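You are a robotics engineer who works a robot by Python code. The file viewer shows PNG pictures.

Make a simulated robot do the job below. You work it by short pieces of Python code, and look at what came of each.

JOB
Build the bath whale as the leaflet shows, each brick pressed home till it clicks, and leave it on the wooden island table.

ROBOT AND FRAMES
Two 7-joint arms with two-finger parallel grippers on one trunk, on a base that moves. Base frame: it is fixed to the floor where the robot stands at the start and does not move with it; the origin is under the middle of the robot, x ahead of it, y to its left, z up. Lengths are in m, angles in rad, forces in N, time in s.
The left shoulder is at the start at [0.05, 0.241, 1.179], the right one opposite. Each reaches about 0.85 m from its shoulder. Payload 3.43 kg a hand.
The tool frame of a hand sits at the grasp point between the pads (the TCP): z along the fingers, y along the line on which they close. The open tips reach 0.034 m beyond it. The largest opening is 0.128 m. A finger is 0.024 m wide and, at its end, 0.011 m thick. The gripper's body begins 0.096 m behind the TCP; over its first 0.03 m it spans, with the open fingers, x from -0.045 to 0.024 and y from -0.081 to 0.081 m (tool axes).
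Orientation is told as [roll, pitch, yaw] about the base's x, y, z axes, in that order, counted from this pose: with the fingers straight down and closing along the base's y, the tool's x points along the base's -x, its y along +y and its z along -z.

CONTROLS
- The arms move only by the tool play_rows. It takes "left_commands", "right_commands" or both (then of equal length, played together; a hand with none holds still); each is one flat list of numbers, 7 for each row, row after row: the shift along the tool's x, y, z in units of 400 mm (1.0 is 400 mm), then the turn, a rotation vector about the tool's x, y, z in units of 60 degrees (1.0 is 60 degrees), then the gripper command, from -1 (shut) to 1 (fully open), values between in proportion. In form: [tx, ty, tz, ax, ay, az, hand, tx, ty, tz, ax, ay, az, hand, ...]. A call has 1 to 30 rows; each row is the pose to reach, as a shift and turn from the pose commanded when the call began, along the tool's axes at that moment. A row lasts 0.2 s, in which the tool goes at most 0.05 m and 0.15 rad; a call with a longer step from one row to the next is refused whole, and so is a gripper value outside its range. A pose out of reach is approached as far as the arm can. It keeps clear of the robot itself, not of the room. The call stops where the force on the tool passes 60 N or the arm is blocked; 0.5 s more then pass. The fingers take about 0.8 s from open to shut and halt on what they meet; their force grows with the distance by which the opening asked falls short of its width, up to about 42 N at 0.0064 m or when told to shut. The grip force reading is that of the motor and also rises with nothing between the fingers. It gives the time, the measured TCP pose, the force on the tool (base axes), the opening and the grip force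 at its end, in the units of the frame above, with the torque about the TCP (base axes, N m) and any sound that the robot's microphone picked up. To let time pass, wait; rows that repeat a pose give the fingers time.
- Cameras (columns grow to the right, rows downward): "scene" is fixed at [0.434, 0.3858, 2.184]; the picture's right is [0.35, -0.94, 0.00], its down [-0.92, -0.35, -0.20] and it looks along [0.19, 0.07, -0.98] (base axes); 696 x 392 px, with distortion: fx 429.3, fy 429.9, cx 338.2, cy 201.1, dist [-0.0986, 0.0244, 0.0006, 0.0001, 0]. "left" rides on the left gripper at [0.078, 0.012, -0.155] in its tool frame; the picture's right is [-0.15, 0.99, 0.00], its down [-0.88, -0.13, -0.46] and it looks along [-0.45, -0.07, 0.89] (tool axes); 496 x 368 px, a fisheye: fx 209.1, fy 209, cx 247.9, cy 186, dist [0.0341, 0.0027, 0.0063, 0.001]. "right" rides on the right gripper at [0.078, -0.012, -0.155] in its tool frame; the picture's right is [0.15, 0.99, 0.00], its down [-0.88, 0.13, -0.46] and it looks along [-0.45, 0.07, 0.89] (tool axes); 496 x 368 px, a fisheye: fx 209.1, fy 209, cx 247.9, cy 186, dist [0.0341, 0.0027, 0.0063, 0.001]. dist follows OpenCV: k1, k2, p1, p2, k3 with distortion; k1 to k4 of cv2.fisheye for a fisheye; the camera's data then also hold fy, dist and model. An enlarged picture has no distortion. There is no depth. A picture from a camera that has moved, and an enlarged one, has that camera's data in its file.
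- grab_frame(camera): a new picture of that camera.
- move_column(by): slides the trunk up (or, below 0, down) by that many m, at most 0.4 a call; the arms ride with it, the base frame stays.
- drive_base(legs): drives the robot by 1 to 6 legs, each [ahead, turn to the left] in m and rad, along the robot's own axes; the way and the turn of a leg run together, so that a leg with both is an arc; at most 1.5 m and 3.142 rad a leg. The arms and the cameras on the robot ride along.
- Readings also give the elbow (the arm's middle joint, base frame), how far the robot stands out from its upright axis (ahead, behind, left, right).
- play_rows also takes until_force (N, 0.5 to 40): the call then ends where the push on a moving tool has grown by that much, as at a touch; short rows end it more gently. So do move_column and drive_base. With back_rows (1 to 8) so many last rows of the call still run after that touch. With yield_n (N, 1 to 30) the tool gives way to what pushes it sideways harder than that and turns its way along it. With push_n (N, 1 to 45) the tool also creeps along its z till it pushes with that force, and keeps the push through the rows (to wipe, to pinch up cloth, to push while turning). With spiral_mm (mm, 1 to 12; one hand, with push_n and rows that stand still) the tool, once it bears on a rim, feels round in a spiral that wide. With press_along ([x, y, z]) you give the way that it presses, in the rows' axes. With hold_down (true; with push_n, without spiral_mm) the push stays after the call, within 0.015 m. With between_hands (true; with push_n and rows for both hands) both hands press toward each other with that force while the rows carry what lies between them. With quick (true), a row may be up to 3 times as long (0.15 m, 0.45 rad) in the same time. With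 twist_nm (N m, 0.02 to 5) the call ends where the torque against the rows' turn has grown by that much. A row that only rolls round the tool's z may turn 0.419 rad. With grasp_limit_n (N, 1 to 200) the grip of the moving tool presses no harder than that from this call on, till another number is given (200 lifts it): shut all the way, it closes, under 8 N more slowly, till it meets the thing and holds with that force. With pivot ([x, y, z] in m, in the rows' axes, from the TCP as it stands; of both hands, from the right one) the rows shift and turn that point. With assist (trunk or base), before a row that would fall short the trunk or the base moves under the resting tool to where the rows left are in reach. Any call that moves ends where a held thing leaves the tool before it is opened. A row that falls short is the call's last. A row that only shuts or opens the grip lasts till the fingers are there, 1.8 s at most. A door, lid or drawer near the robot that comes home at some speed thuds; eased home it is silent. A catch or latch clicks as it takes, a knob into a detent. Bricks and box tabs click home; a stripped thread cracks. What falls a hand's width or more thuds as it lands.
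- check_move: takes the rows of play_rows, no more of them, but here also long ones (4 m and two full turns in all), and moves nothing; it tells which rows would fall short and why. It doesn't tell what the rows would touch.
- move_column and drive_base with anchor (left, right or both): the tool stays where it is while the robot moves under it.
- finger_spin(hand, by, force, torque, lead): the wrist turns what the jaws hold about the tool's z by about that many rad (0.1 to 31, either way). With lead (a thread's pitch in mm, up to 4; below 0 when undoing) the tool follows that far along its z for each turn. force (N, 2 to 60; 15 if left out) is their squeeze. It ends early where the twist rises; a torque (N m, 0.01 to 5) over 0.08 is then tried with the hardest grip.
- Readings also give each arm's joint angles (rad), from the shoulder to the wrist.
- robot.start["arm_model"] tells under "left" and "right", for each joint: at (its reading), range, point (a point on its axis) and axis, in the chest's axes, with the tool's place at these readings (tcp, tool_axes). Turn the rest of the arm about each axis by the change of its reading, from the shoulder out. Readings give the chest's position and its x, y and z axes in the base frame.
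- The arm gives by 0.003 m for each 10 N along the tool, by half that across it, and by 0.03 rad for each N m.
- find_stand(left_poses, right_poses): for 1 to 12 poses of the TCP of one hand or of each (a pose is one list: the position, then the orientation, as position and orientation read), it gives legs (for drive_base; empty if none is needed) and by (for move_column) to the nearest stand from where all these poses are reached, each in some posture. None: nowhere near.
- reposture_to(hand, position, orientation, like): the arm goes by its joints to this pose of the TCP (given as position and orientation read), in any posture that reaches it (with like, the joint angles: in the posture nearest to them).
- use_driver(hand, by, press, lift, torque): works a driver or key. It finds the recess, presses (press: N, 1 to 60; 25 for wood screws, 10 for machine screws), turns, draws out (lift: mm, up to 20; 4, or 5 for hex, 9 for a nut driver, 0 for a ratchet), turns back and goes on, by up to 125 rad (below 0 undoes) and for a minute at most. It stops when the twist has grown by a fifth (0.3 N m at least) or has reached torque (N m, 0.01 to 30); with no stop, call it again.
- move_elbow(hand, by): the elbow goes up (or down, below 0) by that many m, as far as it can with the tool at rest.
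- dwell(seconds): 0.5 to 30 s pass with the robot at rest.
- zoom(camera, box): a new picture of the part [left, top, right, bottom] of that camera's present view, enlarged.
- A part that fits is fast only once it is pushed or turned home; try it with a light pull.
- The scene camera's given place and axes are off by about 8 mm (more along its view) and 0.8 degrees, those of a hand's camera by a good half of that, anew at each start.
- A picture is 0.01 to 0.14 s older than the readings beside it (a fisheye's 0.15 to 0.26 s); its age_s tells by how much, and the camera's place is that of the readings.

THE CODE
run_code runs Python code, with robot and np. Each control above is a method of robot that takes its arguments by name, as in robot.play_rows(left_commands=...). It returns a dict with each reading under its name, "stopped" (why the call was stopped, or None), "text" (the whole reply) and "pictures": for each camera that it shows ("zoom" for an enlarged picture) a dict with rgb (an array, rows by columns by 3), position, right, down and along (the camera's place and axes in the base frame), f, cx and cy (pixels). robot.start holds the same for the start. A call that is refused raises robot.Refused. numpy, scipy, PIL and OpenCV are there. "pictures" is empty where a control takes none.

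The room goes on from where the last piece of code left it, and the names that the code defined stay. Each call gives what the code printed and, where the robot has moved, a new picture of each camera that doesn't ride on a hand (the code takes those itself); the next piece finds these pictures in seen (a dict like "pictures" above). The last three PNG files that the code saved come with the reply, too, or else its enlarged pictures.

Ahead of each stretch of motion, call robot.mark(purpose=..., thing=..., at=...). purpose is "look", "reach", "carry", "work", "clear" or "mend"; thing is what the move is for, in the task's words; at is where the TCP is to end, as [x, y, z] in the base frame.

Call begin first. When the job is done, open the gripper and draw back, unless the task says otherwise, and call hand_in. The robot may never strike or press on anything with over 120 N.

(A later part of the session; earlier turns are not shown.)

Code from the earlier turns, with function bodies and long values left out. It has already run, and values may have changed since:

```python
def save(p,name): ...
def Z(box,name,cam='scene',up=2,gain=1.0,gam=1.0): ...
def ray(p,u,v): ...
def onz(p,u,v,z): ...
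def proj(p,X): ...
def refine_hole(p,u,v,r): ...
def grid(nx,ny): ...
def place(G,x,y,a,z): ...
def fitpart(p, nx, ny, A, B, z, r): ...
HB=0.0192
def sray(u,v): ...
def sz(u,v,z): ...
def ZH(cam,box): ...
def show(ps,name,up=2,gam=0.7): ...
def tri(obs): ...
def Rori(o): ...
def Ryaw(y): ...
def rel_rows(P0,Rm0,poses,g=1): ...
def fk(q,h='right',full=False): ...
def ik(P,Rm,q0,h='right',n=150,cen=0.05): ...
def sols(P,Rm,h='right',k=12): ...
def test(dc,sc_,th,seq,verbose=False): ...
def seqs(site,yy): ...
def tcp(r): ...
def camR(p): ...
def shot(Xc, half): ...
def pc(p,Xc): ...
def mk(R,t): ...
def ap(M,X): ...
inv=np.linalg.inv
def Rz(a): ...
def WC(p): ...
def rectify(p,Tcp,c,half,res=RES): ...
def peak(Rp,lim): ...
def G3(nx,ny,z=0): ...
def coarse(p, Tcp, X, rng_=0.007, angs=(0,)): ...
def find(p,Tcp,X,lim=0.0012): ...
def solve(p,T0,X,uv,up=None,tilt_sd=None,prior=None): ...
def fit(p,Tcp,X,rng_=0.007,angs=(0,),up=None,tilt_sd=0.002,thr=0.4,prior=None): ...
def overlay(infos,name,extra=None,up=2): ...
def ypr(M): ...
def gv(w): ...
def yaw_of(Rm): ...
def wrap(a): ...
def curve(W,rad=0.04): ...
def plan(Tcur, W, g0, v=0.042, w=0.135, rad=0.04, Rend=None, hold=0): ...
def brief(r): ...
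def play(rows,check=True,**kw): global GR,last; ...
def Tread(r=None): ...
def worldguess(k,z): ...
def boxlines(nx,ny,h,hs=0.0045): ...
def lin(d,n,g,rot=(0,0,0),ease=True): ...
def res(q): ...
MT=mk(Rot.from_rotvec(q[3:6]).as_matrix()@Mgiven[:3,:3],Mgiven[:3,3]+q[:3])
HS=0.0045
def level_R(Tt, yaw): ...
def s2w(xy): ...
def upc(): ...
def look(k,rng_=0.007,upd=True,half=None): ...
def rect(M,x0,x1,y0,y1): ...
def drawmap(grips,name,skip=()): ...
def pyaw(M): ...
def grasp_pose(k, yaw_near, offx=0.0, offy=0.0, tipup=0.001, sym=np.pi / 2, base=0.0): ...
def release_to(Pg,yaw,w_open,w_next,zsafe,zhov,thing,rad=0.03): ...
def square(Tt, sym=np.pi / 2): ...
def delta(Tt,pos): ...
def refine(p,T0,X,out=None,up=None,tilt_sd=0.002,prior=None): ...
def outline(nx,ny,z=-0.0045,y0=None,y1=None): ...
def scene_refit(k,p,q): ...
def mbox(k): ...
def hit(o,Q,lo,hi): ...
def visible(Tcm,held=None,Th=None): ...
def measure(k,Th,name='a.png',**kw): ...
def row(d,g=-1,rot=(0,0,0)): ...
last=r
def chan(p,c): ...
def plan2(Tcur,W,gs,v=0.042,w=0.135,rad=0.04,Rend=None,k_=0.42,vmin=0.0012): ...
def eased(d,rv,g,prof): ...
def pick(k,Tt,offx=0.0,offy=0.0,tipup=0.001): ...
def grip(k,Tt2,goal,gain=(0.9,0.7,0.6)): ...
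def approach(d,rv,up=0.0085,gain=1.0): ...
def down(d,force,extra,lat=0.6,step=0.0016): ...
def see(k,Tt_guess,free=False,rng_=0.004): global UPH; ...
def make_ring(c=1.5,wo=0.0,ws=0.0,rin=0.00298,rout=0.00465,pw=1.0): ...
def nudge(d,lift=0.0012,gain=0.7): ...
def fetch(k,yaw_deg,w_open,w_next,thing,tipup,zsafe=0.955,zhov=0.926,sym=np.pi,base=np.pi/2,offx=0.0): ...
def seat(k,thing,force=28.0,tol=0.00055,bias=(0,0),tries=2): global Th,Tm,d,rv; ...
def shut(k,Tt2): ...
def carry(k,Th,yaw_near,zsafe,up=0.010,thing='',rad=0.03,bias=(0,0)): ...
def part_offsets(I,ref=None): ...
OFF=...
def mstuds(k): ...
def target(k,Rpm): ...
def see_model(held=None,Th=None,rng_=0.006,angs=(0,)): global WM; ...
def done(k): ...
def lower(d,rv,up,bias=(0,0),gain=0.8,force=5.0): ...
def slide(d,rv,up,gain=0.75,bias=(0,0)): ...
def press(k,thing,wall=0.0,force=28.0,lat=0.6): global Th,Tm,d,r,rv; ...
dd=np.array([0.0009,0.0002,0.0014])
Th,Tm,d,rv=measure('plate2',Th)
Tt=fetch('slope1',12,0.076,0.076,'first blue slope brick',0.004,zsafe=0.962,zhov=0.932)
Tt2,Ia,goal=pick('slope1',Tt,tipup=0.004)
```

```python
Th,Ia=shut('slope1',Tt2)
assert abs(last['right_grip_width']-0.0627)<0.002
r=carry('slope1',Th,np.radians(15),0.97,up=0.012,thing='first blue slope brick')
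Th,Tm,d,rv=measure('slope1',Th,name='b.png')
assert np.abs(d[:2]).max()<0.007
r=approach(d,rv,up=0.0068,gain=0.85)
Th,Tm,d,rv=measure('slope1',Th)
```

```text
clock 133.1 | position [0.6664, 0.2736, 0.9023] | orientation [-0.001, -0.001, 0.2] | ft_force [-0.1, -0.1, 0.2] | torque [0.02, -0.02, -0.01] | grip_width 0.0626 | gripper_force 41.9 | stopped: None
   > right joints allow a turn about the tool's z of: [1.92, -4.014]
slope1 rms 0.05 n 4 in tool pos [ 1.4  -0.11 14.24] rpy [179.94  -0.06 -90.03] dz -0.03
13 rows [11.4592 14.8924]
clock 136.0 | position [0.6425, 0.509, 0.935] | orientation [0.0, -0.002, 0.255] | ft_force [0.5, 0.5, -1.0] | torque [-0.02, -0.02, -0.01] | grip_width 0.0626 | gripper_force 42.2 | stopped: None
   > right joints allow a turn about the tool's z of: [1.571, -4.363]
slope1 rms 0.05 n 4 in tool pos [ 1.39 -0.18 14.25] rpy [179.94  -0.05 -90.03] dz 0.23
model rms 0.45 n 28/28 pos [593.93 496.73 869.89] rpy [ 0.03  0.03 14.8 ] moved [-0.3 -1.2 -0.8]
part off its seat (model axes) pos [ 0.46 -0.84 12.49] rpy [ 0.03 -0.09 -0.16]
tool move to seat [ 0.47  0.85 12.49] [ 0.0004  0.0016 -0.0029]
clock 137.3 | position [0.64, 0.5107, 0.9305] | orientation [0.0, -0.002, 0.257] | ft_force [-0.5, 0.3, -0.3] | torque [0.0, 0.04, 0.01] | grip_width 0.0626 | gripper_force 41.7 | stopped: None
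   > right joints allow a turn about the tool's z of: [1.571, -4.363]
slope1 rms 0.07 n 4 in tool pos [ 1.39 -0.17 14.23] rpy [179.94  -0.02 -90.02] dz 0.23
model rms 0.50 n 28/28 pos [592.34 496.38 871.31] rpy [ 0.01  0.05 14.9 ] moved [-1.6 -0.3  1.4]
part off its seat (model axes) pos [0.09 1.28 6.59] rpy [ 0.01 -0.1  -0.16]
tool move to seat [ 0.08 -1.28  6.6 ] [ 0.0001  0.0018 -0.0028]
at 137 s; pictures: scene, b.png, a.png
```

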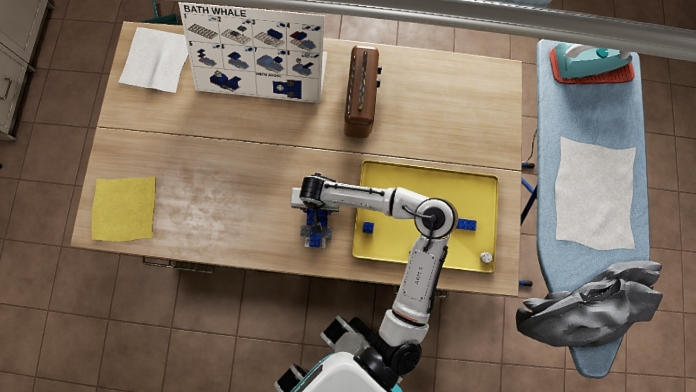

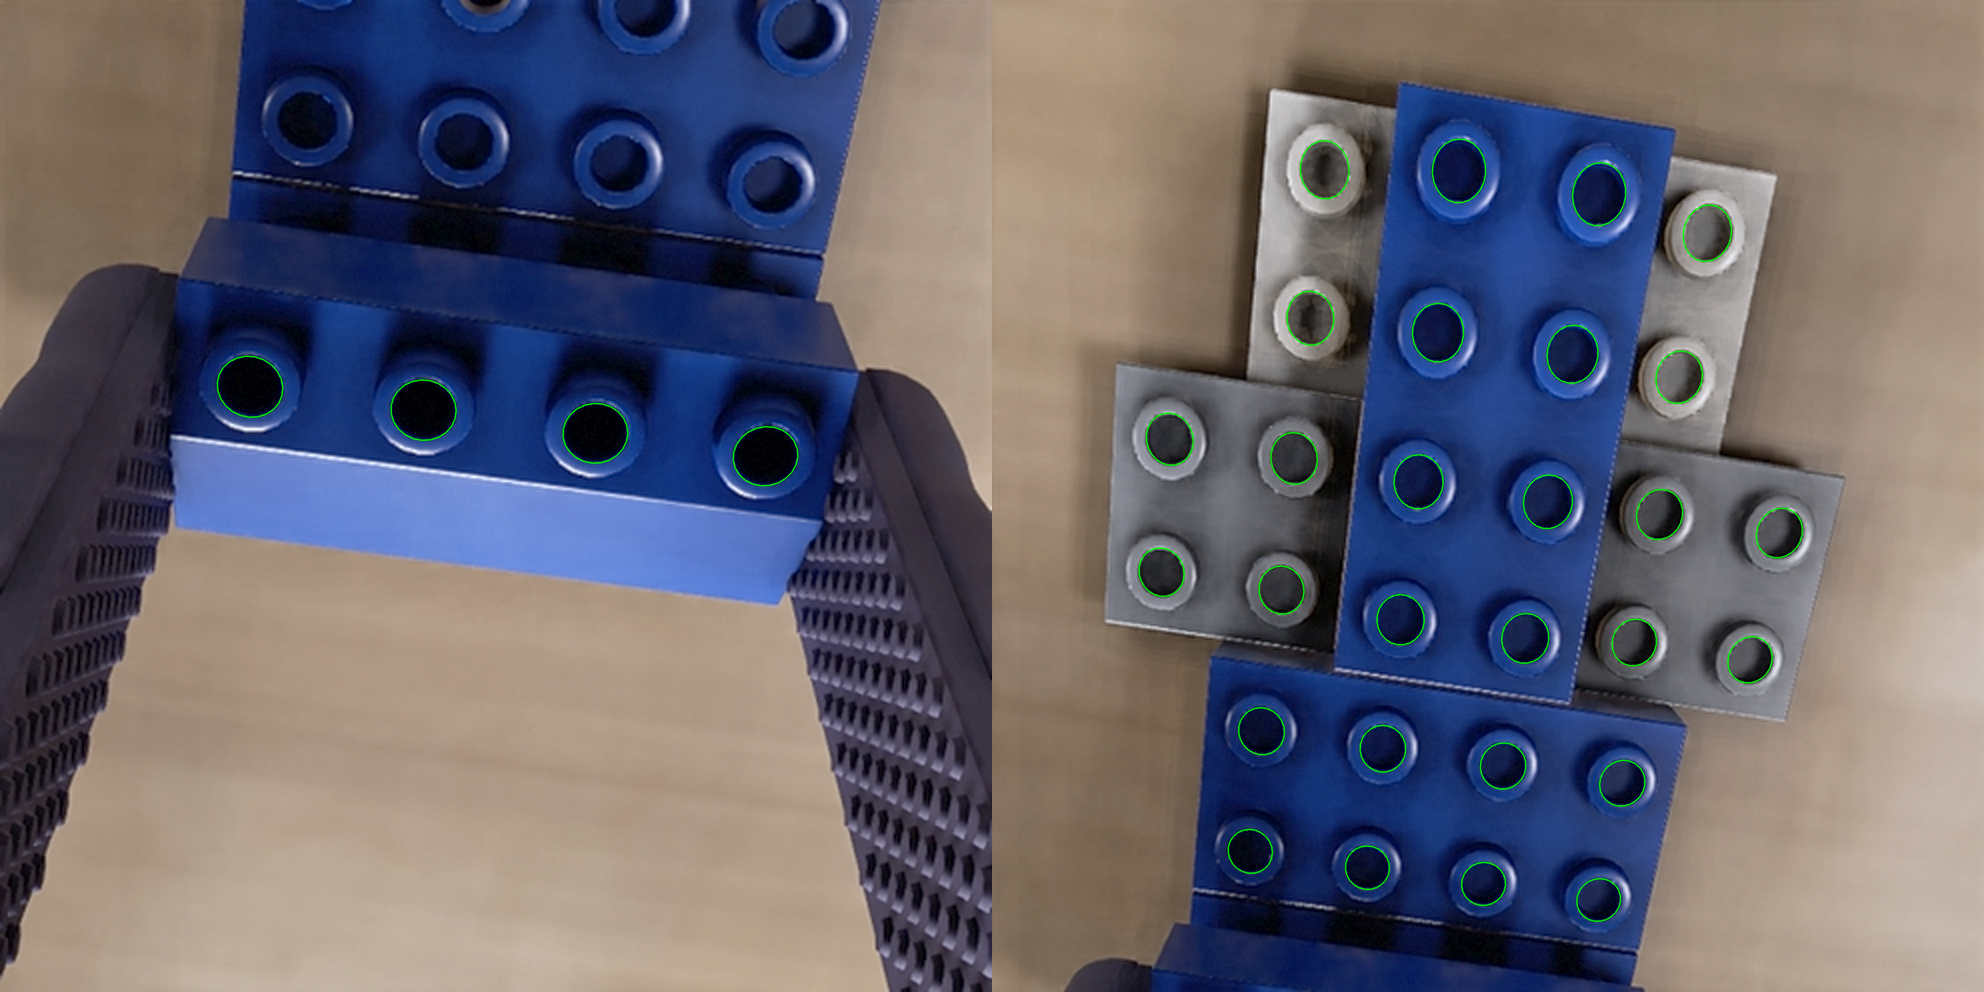

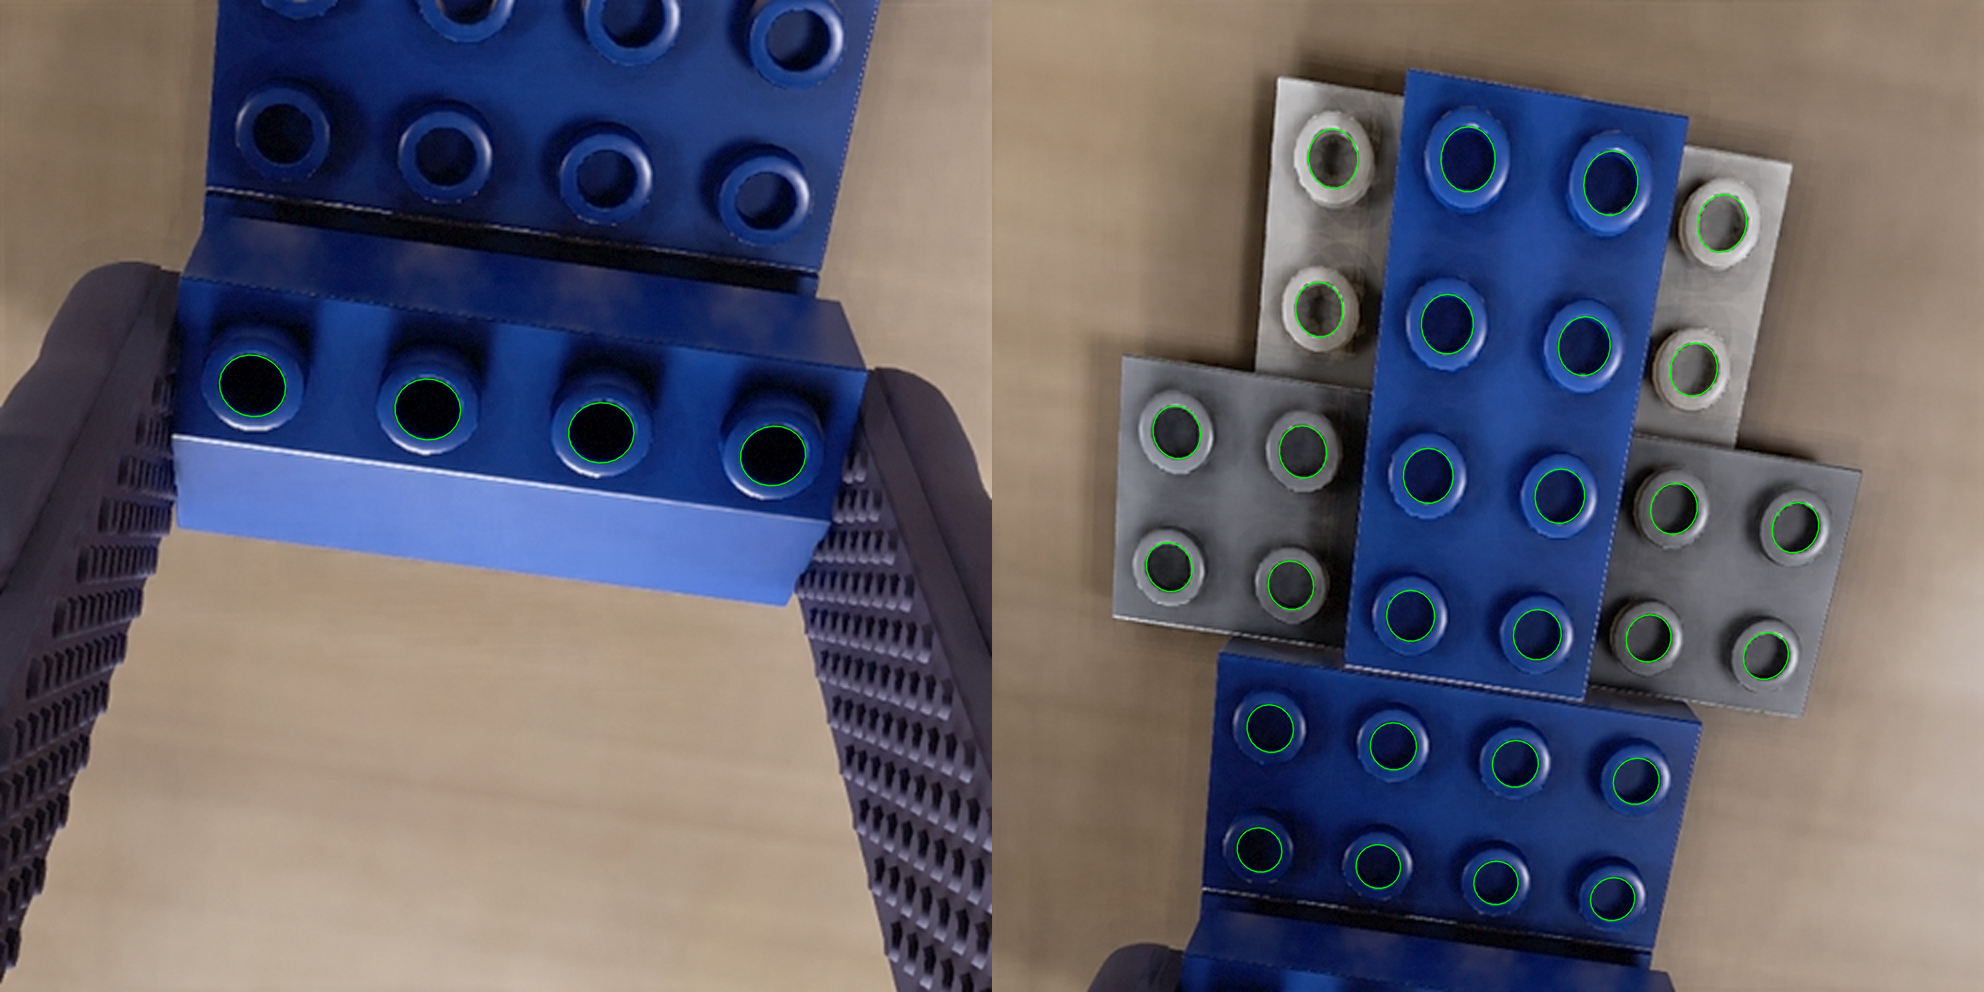

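```python
def seat(k,thing,force=28.0,tol=0.0006,wall=0.0,tries=3,zt=0.0054):
    global Th,Tm,d,rv
    robot.mark(purpose='work',thing=thing,at=[float(x) for x in ap(Tread(),d)[0]])
    for i in range(tries+1):
        e=d[:2].copy()
        if wall and 0<e[0]*np.sign(wall)<0.001: e[0]=0
        if np.linalg.norm(e)<tol and d[2]<0.0065: break
        if i==tries: print('not lined up'); return False
        dd=np.array([d[0]*0.65,d[1]*0.65,(d[2]-zt)*0.55]); rr=np.where(np.abs(rv)>0.009,rv*0.5,0)
        play(row(dd*[1,1,0.5],-1,rr)+row(dd*[1,1,0.9],-1,rr)+row(dd,-1,rr),check=False)
        Th,Tm,d,rv=measure(k,Th)
    return press(k,thing,wall=wall,force=force)
print(seat('slope1','first blue slope brick'))
```

```text
clock 138.2 | position [0.6408, 0.5097, 0.9292] | orientation [0.0, -0.002, 0.255] | ft_force [-0.4, 0.1, -0.6] | torque [0.0, 0.0, 0.0] | grip_width 0.0626 | gripper_force 42.0 | stopped: None
   > right joints allow a turn about the tool's z of: [1.571, -4.363]
slope1 rms 0.04 n 4 in tool pos [ 1.39 -0.18 14.24] rpy [179.94  -0.04 -90.03] dz 0.23
model rms 0.49 n 28/28 pos [592.37 497.3  870.1 ] rpy [ 0.02  0.05 14.79] moved [ 0.   0.9 -1.2]
part off its seat (model axes) pos [ 0.34 -0.68  6.5 ] rpy [ 0.02 -0.1  -0.16]
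tool move to seat [0.34 0.69 6.5 ] [ 0.0004  0.0018 -0.0027]
clock 138.9 | position [0.6408, 0.5097, 0.9292] | orientation [0.0, -0.002, 0.255] | ft_force [0.1, -0.8, -0.4] | torque [-0.03, -0.02, -0.03] | grip_width 0.0626 | gripper_force 42.3 | stopped: None
   > right joints allow a turn about the tool's z of: [1.571, -4.363]
slope1 rms 0.08 n 4 in tool pos [ 1.39 -0.17 14.23] rpy [179.94  -0.02 -90.02] dz 0.20
model rms 0.50 n 28/28 pos [592.5  497.35 871.35] rpy [ 0.03  0.05 14.79] moved [0.1 0.1 1.3]
part off its seat (model axes) pos [ 0.2  -0.68  5.26] rpy [-0.   -0.11 -0.15]
tool move to seat [0.19 0.68 5.26] [-0.0001  0.0019 -0.0027]
clock 139.6 | position [0.6401, 0.5107, 0.9286] | orientation [0.0, -0.002, 0.255] | ft_force [-0.2, 0.2, -0.7] | torque [-0.02, -0.02, -0.01] | grip_width 0.0626 | gripper_force 41.3 | stopped: None
   > right joints allow a turn about the tool's z of: [1.571, -4.363]
slope1 rms 0.05 n 4 in tool pos [ 1.4  -0.17 14.23] rpy [179.94  -0.04 -90.03] dz 0.24
model rms 0.50 n 28/28 pos [593.15 497.64 870.68] rpy [ 0.02  0.04 14.79] moved [ 0.7  0.3 -0.7]
part off its seat (model axes) pos [-0.92  0.35  5.32] rpy [ 0.02 -0.1  -0.15]
tool move to seat [-0.94 -0.33  5.33] [ 0.0004  0.0017 -0.0026]
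not lined up
False
at 140 s; pictures: scene, a.png
```

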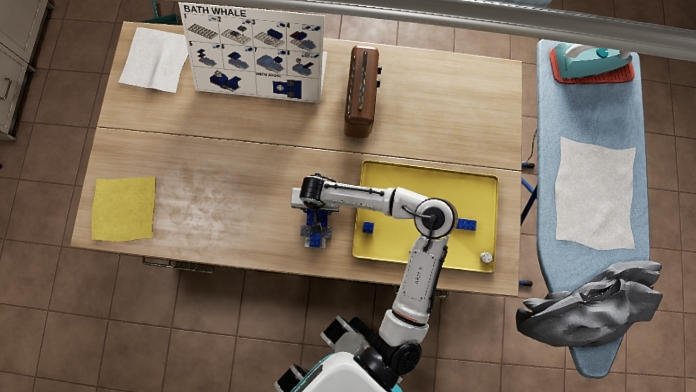

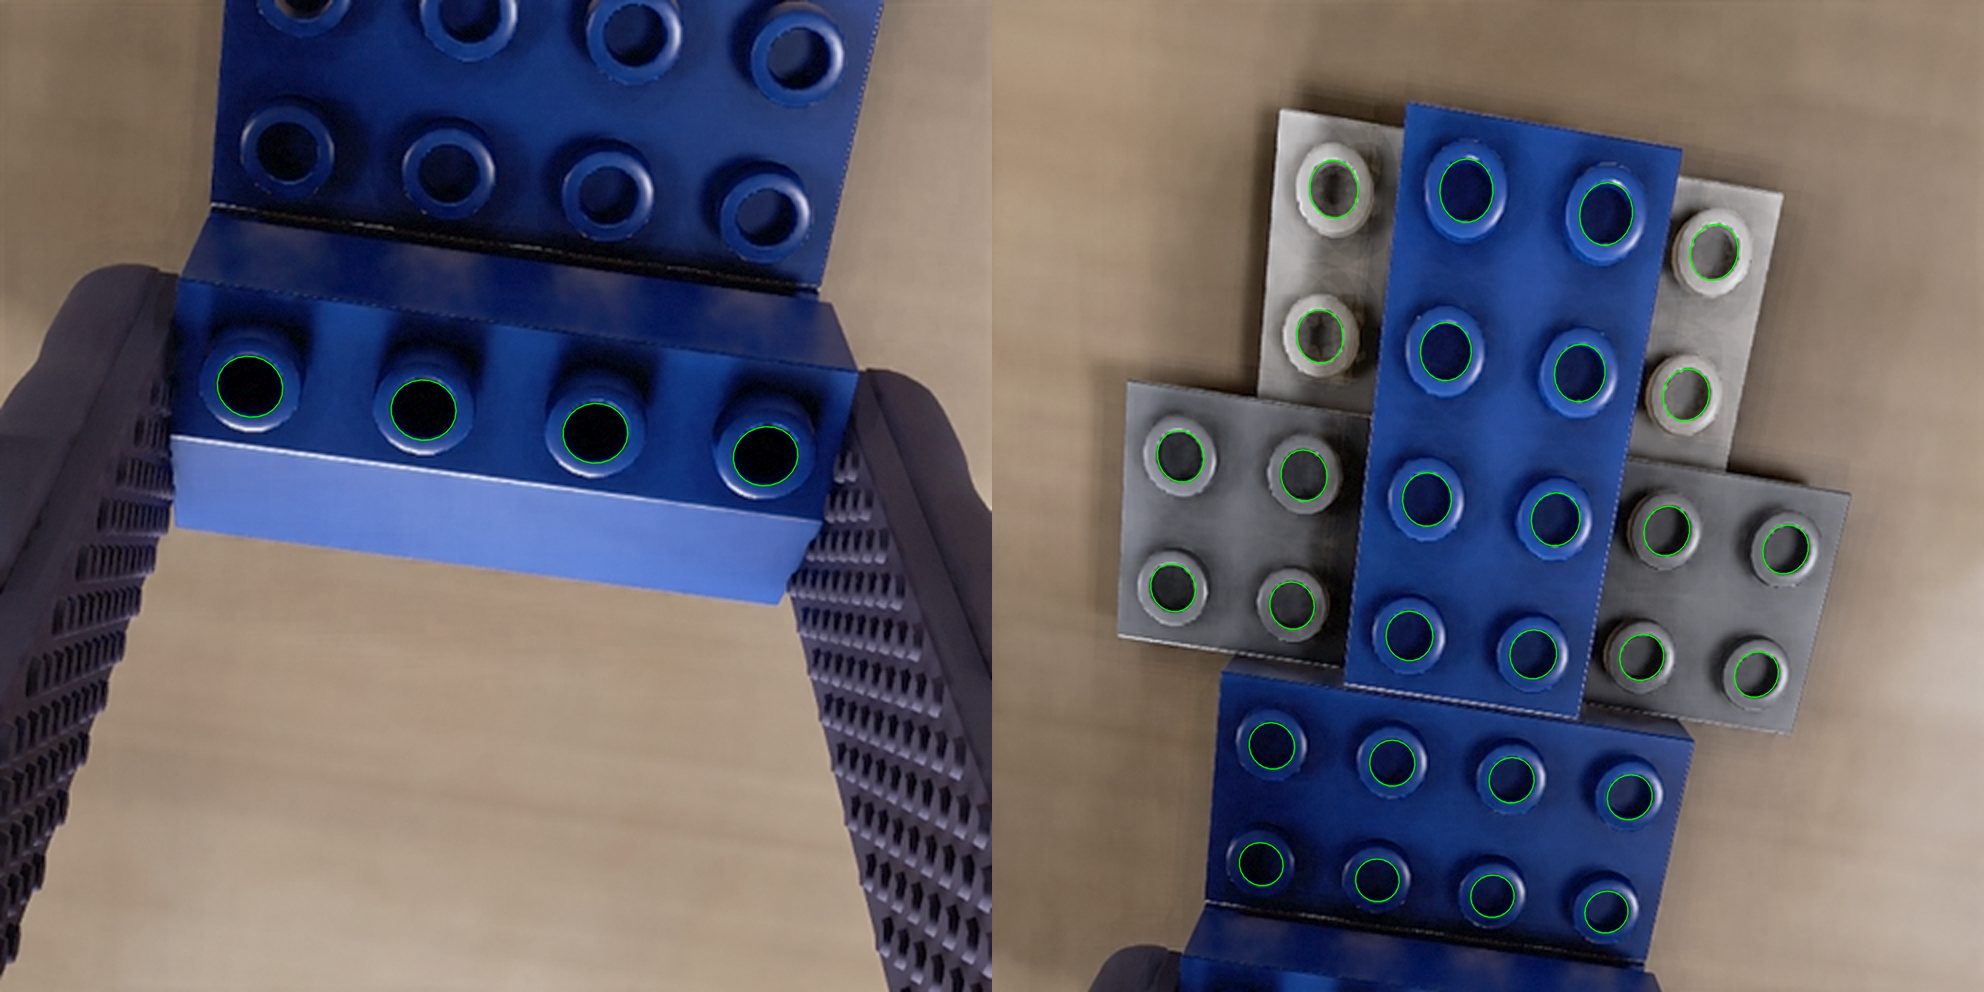

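```python
r=play(row([-0.00045,-0.0003,0])*2,check=False)
Th,Tm,d,rv=measure('slope1',Th)
if np.linalg.norm(d[:2]-[0.00015,0])<0.00075: print(press('slope1','first blue slope brick',lat=0.3))
```

```text
clock 140.2 | position [0.6423, 0.5116, 0.9281] | orientation [0.0, -0.002, 0.255] | ft_force [-0.7, -0.1, 0.2] | torque [-0.01, 0.01, -0.02] | grip_width 0.0626 | gripper_force 41.8 | stopped: None
   > right joints allow a turn about the tool's z of: [1.571, -4.363]
slope1 rms 0.05 n 4 in tool pos [ 1.4  -0.18 14.23] rpy [179.94  -0.04 -90.03] dz 0.23
model rms 0.51 n 28/28 pos [594.29 498.23 870.08] rpy [ 0.02  0.04 14.81] moved [ 1.1  0.6 -0.6]
part off its seat (model axes) pos [0.17 0.35 5.42] rpy [ 0.03 -0.1  -0.18]
tool move to seat [ 0.16 -0.34  5.43] [ 0.0004  0.0017 -0.0031]
clock 142.8 | position [0.6433, 0.5117, 0.9242] | orientation [0.0, -0.007, 0.254] | ft_force [0.5, 0.1, 4.4] | torque [0.03, -0.11, 0.01] | grip_width 0.0626 | gripper_force 42.2 | stopped: stopped in row 10 (right hand): the force on the tool changed by as much as was asked; the commanded pose now lies on the row's line, as far along as the tool got
   > right joints allow a turn about the tool's z of: [1.92, -4.363]
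   > heard: click
   > stopped in row 10 (right hand): the force on the tool changed by as much as was asked; the commanded pose now lies on the row's line, as far along as the tool got
slope1 rms 0.06 n 4 in tool pos [ 1.39 -0.18 14.25] rpy [179.94  -0.06 -90.02] dz 0.13
model rms 0.51 n 28/28 pos [595.45 499.04 871.27] rpy [ 0.02  0.04 14.51] moved [1.2 0.8 1.2]
part off its seat (model axes) pos [-0.07 -0.03  0.31] rpy [ 0.04 -0.38  0.07]
tool move to seat [-0.16  0.04  0.32] [0.0006 0.0066 0.0012]
True
at 143 s; pictures: scene, a.png
```

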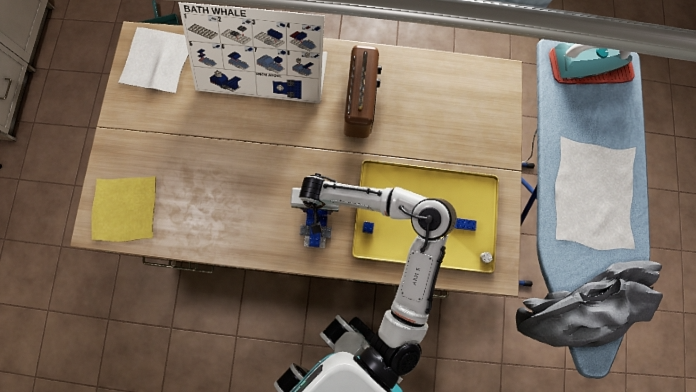

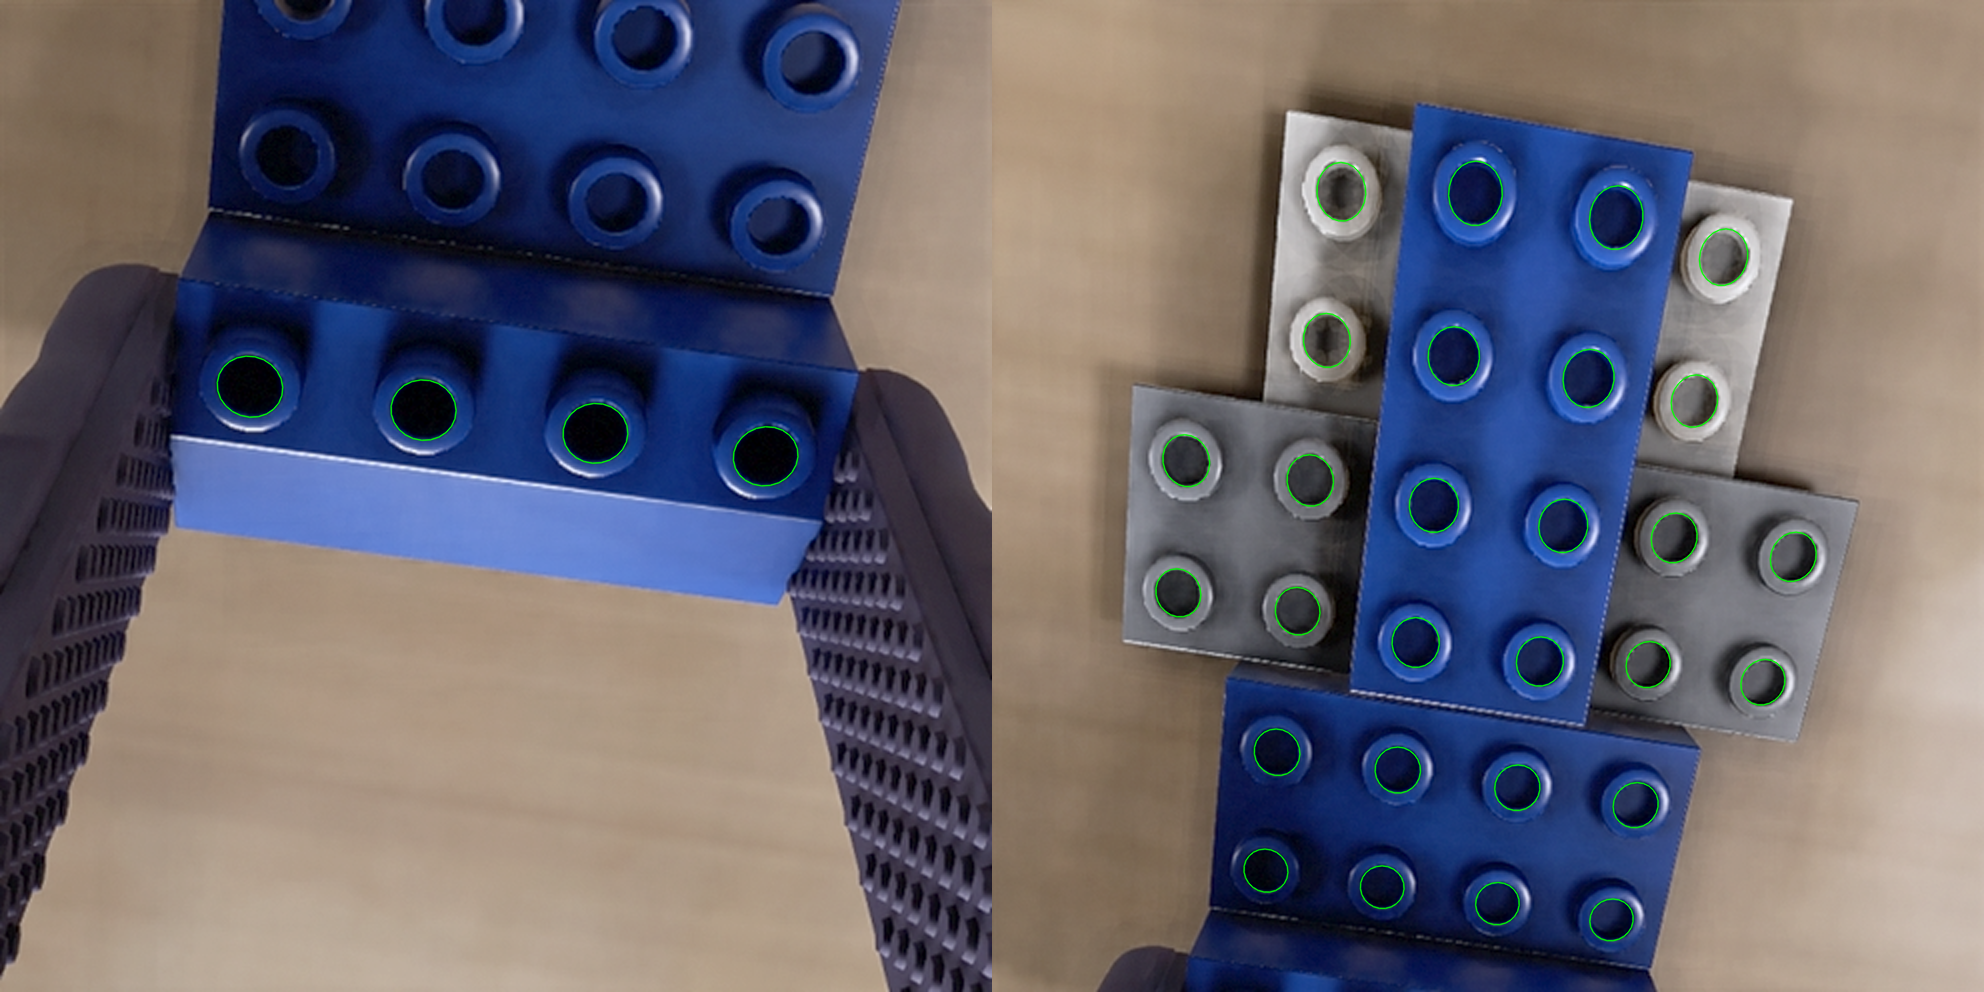

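```python
done('slope1'); OFF['slope1'][0]=0.0002
Tt=fetch('slope2',52,0.076,0.072,'second blue slope brick',0.009,zsafe=0.975,zhov=0.933,offx=0.003)
Tc_=inv(MT)@Tt; p=shot(ap(Tc_,[0,0,-0.01])[0],0.065)
goalT=mk(square(Tt),[0.003,-0.0012,0.034+0.009-HS-HB]); Tg_=Tc_@inv(goalT)
lines=[]
for sg in(1,-1):
    for z in(0.034,0.028):
        lines.append(np.array([[-.012,sg*.036,z],[.012,sg*.036,z],[.012,sg*.047,z],[-.012,sg*.047,z],[-.012,sg*.036,z]]))
overlay([dict(p=p,T=Tg_,X=np.zeros((0,3)),ok=[],lines=lines)],'a.png')
```

```text
offset slope1 [0.1804 0.1097 0.    ]
[0.6367 0.1748 0.9055] 52.80148537307247
16 rows
clock 147.2 | position [0.6367, 0.1742, 0.9288] | orientation [0.004, 0.003, 0.928] | ft_force [-0.8, -0.3, -0.1] | torque [-0.01, 0.03, -0.03] | grip_width 0.0715 | gripper_force 0.1 | stopped: None
   > right joints allow a turn about the tool's z of: [2.793, -2.967]
[-1.065, 0.696, 1.374, 2.304, 1.374, -1.929, 0.094] [0.4746, -0.0575, 1.0649]
slope2 rms 0.01 n 4 world pos [634.49 171.23 885.3 ] rpy [  0.    -0.   142.85] moved [-0.4 -1.2 -0.9]
slope2 rms 0.02 n 4 in tool pos [ 3.59 -0.14 43.35] rpy [179.83  -0.23  90.29] dz 0.07
at 147 s; pictures: scene, b.png, a.png
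```

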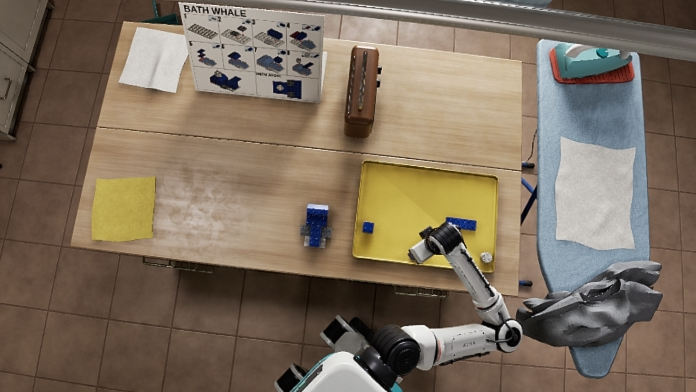

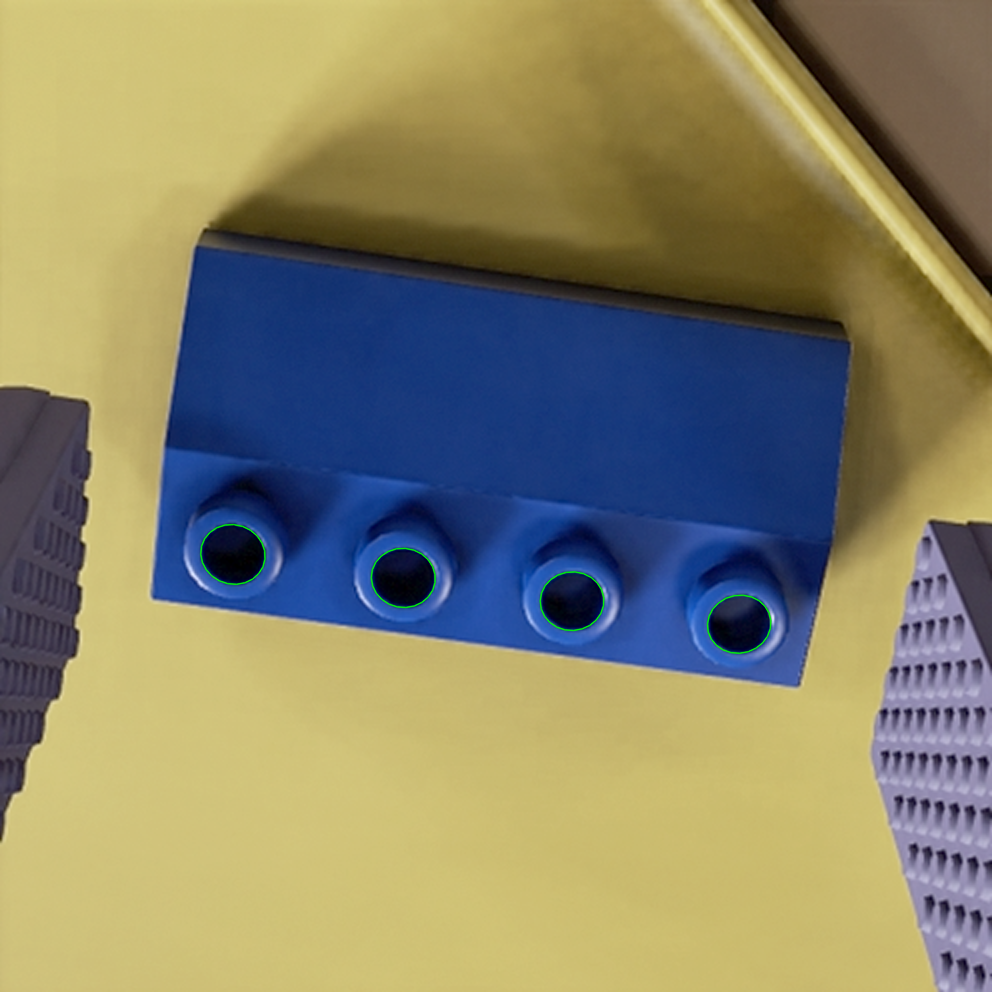

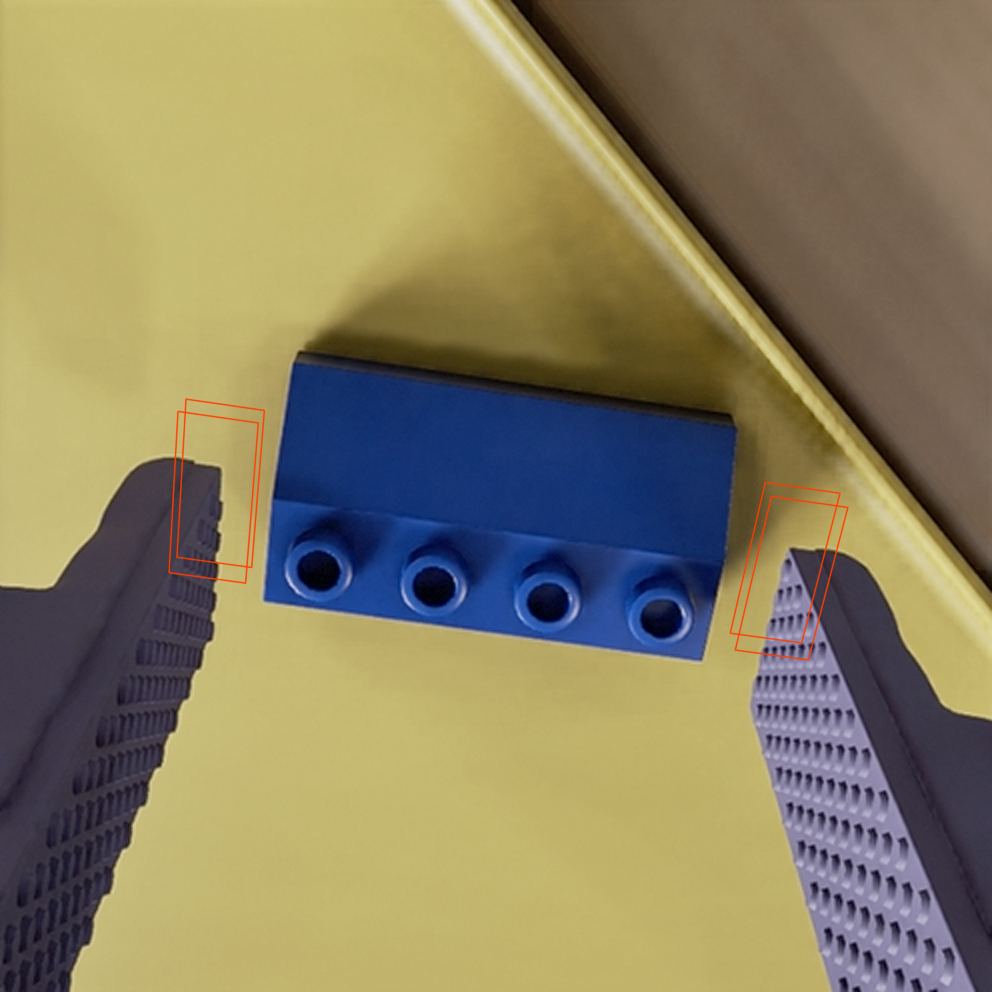

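```python
Tt2,Ia,goal=pick('slope2',Tt,offx=0.002,offy=0.0006,tipup=0.009)
assert abs(Tt2[1,3])<0.003 and abs(last['right_ft_force'][2])<2.5
if Tt2[0,3]>0.003: Th,Ia=grip('slope2',Tt2,goal,gain=(0.8,0.5,0))
else: Th,Ia=shut('slope2',Tt2)
assert abs(last['right_grip_width']-0.0627)<0.002
r=carry('slope2',Th,np.radians(15),0.985,up=0.027,thing='second blue slope brick',bias=(-0.003,0))
Th,Tm,d,rv=measure('slope2',Th)
```

```text
move [ 1.7 -0.7 23.7] [ 0.004  -0.003   0.0051]
clock 148.4 | position [0.6369, 0.1714, 0.9064] | orientation [0.004, 0.005, 0.928] | ft_force [0.3, 0.3, 0.3] | torque [-0.03, -0.03, 0.0] | grip_width 0.0715 | gripper_force 0.1 | stopped: None
   > right joints allow a turn about the tool's z of: [2.967, -2.967]
slope2 rms 0.05 n 4 in tool pos [ 0.55  3.13 21.72] rpy [179.71  -0.23  90.3 ] dz 0.07
Traceback (most recent call last):
  File "code75", line 3, in <module>
    assert abs(Tt2[1,3])<0.003 and abs(last['right_ft_force'][2])<2.5
           ^^^^^^^^^^^^^^^^^^^^^^^^^^^^^^^^^^^^^^^^^^^^^^^^^^^^^^^^^^
AssertionError
at 148 s; pictures: scene, 423_zoom.png, 424_zoom.png
```

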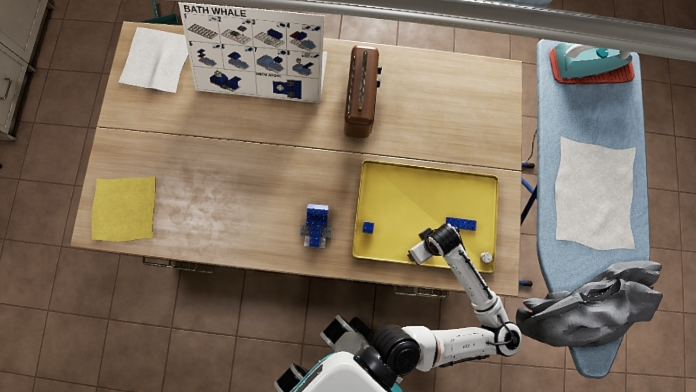

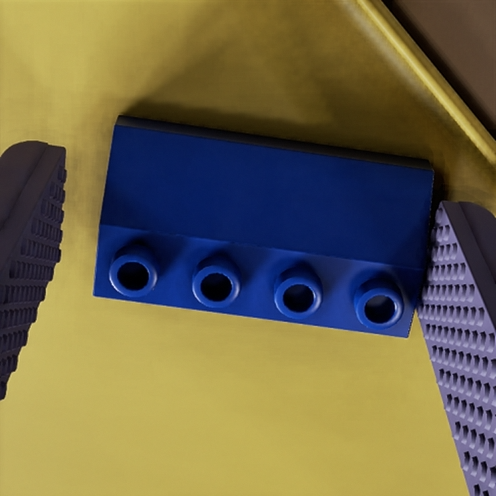

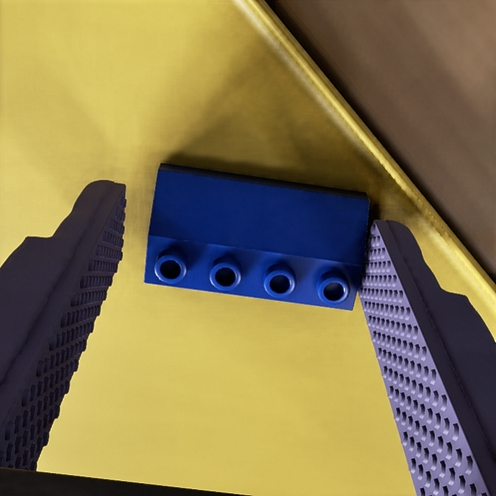

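```python
Th,Ia=grip('slope2',Tt2,goal,gain=(0.5,0.5,0.5))
assert abs(last['right_grip_width']-0.0627)<0.002
r=carry('slope2',Th,np.radians(15),0.985,up=0.027,thing='second blue slope brick',bias=(-0.003,0))
Th,Tm,d,rv=measure('slope2',Th)
```

```text
trim [-0.7  1.6  1.2] [ 0.002  -0.0025  0.0026]
clock 149.7 | position [0.6352, 0.1728, 0.9078] | orientation [-0.004, -0.003, 0.92] | ft_force [-0.1, -0.3, 3.2] | torque [0.06, -0.02, 0.02] | grip_width 0.0623 | gripper_force 41.7 | stopped: None
   > right joints allow a turn about the tool's z of: [2.967, -2.967]
slope2 rms 0.09 n 4 in tool pos [ 1.63 -0.27 19.74] rpy [179.71  -0.21  90.02] dz 0.24
16 rows [52.7121 14.5261]
clock 153.3 | position [0.6112, 0.5044, 0.9553] | orientation [0.006, 0.005, 0.255] | ft_force [-0.2, 0.0, 0.0] | torque [-0.02, 0.0, 0.01] | grip_width 0.0623 | gripper_force 41.8 | stopped: None
   > right joints allow a turn about the tool's z of: [1.745, -4.538]
slope2 rms 0.05 n 4 in tool pos [ 1.31 -0.14 20.08] rpy [179.71  -0.23  90.06] dz -0.14
model rms 0.36 n 20/20 pos [595.27 499.4  872.03] rpy [ 0.03 -0.03 14.64] moved [-0.2  0.4  0.8]
part off its seat (model axes) pos [-0.92  0.7  24.78] rpy [ 0.09  0.03 -0.1 ]
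tool move to seat [-1.05 -0.8  24.77] [ 0.0016 -0.0005 -0.0017]
at 153 s; pictures: scene, a.png
```

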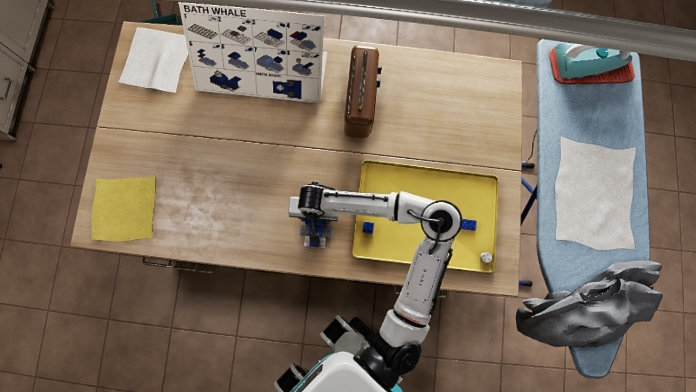

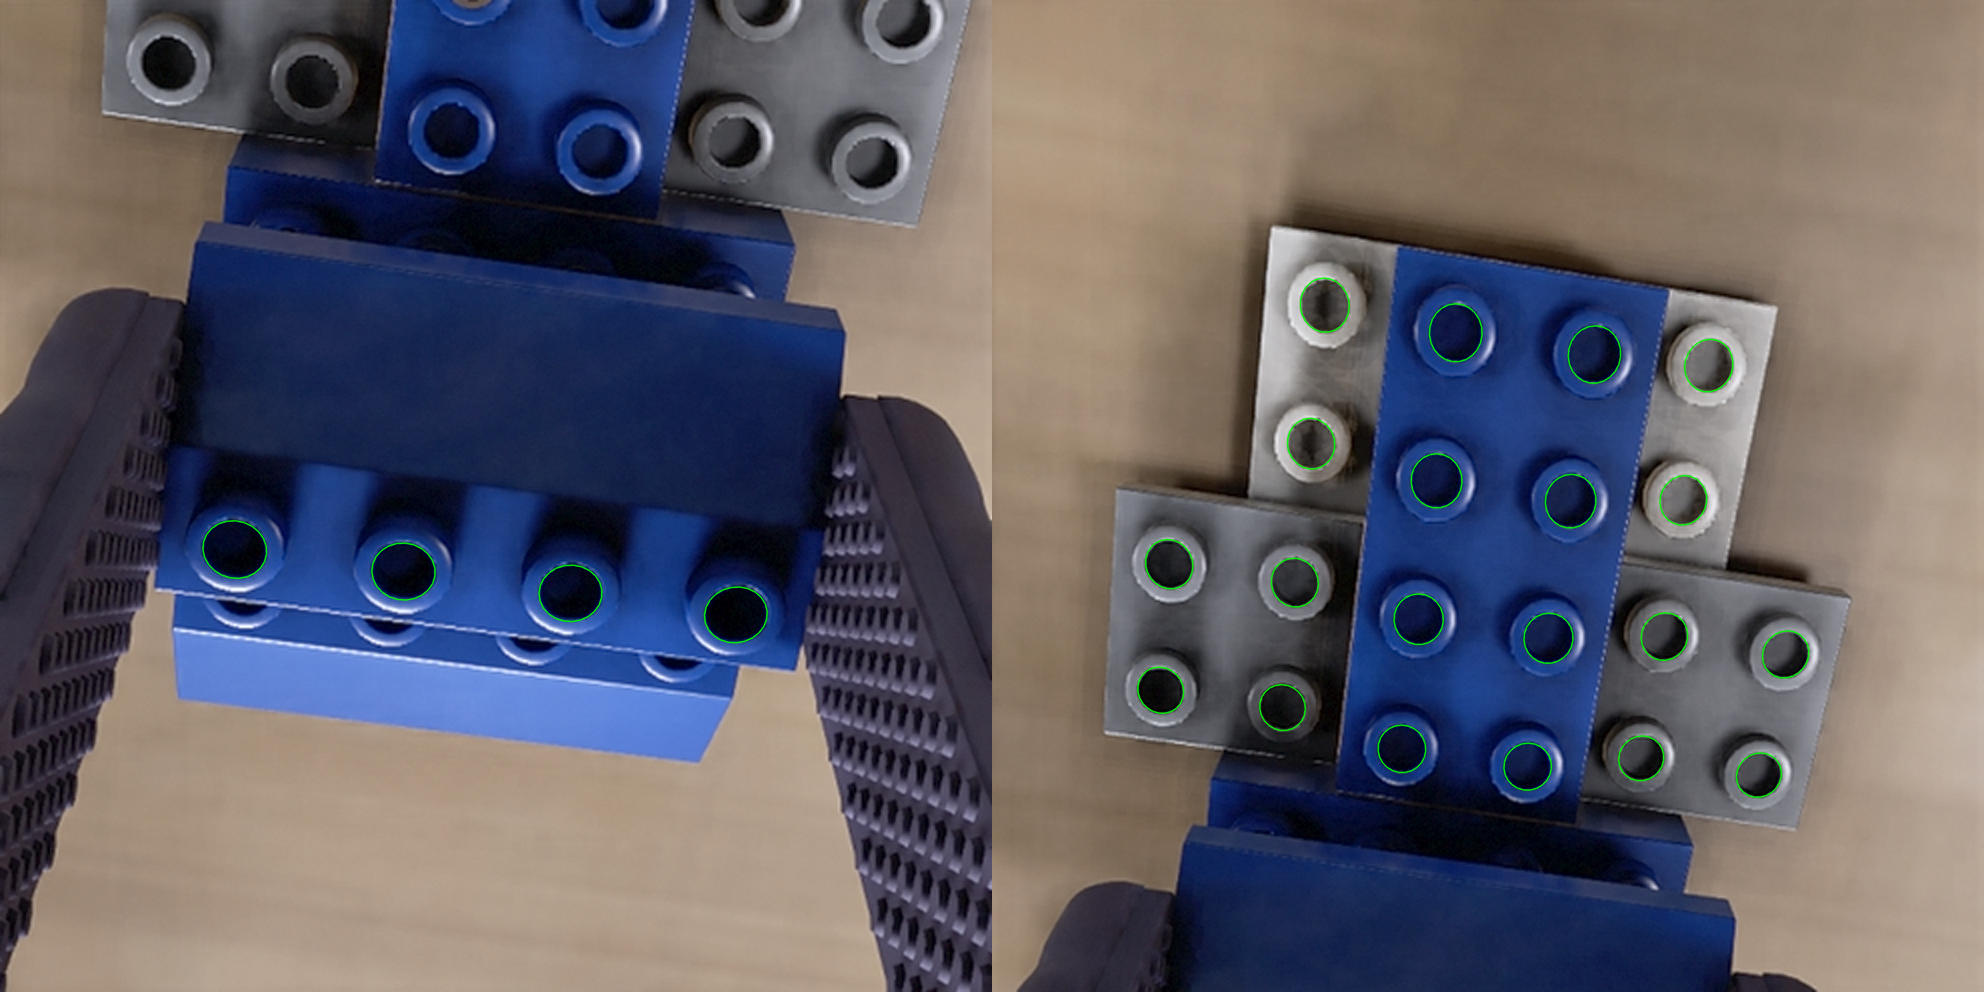

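```python
r=lower(d,rv*0,0.0066,bias=(0.0014,0),gain=0.7)
Th,Tm,d,rv=measure('slope2',Th,name='b.png')
if r['stopped'] is None and abs(d[1])<0.003:
    print(seat('slope2','second blue slope brick',wall=-0.0012,tries=2,tol=0.00065))
```

```text
clock 155.0 | position [0.6097, 0.5032, 0.9349] | orientation [0.004, 0.008, 0.256] | ft_force [0.0, -0.1, 0.4] | torque [0.0, 0.0, 0.01] | grip_width 0.0623 | gripper_force 41.3 | stopped: None
   > right joints allow a turn about the tool's z of: [1.745, -4.538]
slope2 rms 0.05 n 4 in tool pos [ 1.35 -0.19 20.03] rpy [179.71  -0.24  90.07] dz 0.07
model rms 0.36 n 24/24 pos [594.41 498.75 870.1 ] rpy [-0.01  0.03 14.69] moved [-0.9 -0.6 -1.9]
part off its seat (model axes) pos [-1.83  0.19  6.39] rpy [-0.    0.15 -0.1 ]
tool move to seat [-1.83 -0.21  6.37] [-0.     -0.0025 -0.0017]
clock 155.8 | position [0.6114, 0.502, 0.9346] | orientation [0.004, 0.008, 0.256] | ft_force [0.4, -0.3, -0.7] | torque [-0.03, -0.01, 0.02] | grip_width 0.0623 | gripper_force 42.6 | stopped: None
   > right joints allow a turn about the tool's z of: [1.745, -4.538]
slope2 rms 0.07 n 4 in tool pos [ 1.33 -0.14 20.03] rpy [179.71  -0.23  90.07] dz -0.13
model rms 0.34 n 24/24 pos [594.46 497.87 870.95] rpy [-0.01  0.03 14.68] moved [ 0.1 -0.9  0.9]
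part off its seat (model axes) pos [-0.29 -0.49  5.23] rpy [ 0.    0.15 -0.09]
tool move to seat [-0.28  0.47  5.23] [ 0.0001 -0.0025 -0.0015]
clock 158.6 | position [0.6121, 0.5052, 0.9293] | orientation [0.0, -0.001, 0.256] | ft_force [0.1, -1.4, 4.3] | torque [0.02, -0.05, 0.01] | grip_width 0.0623 | gripper_force 42.0 | stopped: stopped in row 10 (right hand): the force on the tool changed by as much as was asked; the commanded pose now lies on the row's line, as far along as the tool got
   > right joints allow a turn about the tool's z of: [1.745, -4.538]
   > heard: click
   > stopped in row 10 (right hand): the force on the tool changed by as much as was asked; the commanded pose now lies on the row's line, as far along as the tool got
slope2 rms 0.06 n 4 in tool pos [ 1.33 -0.19 20.06] rpy [179.71  -0.23  90.04] dz 0.09
model rms 0.35 n 24/24 pos [594.91 500.32 871.18] rpy [-0.02  0.02 14.68] moved [0.5 2.5 0.2]
part off its seat (model axes) pos [ 0.31  0.04 -0.34] rpy [-0.21 -0.37 -0.05]
tool move to seat [ 0.18 -0.12 -0.34] [-0.0038  0.0064 -0.0009]
True
at 159 s; pictures: scene, b.png, a.png
```

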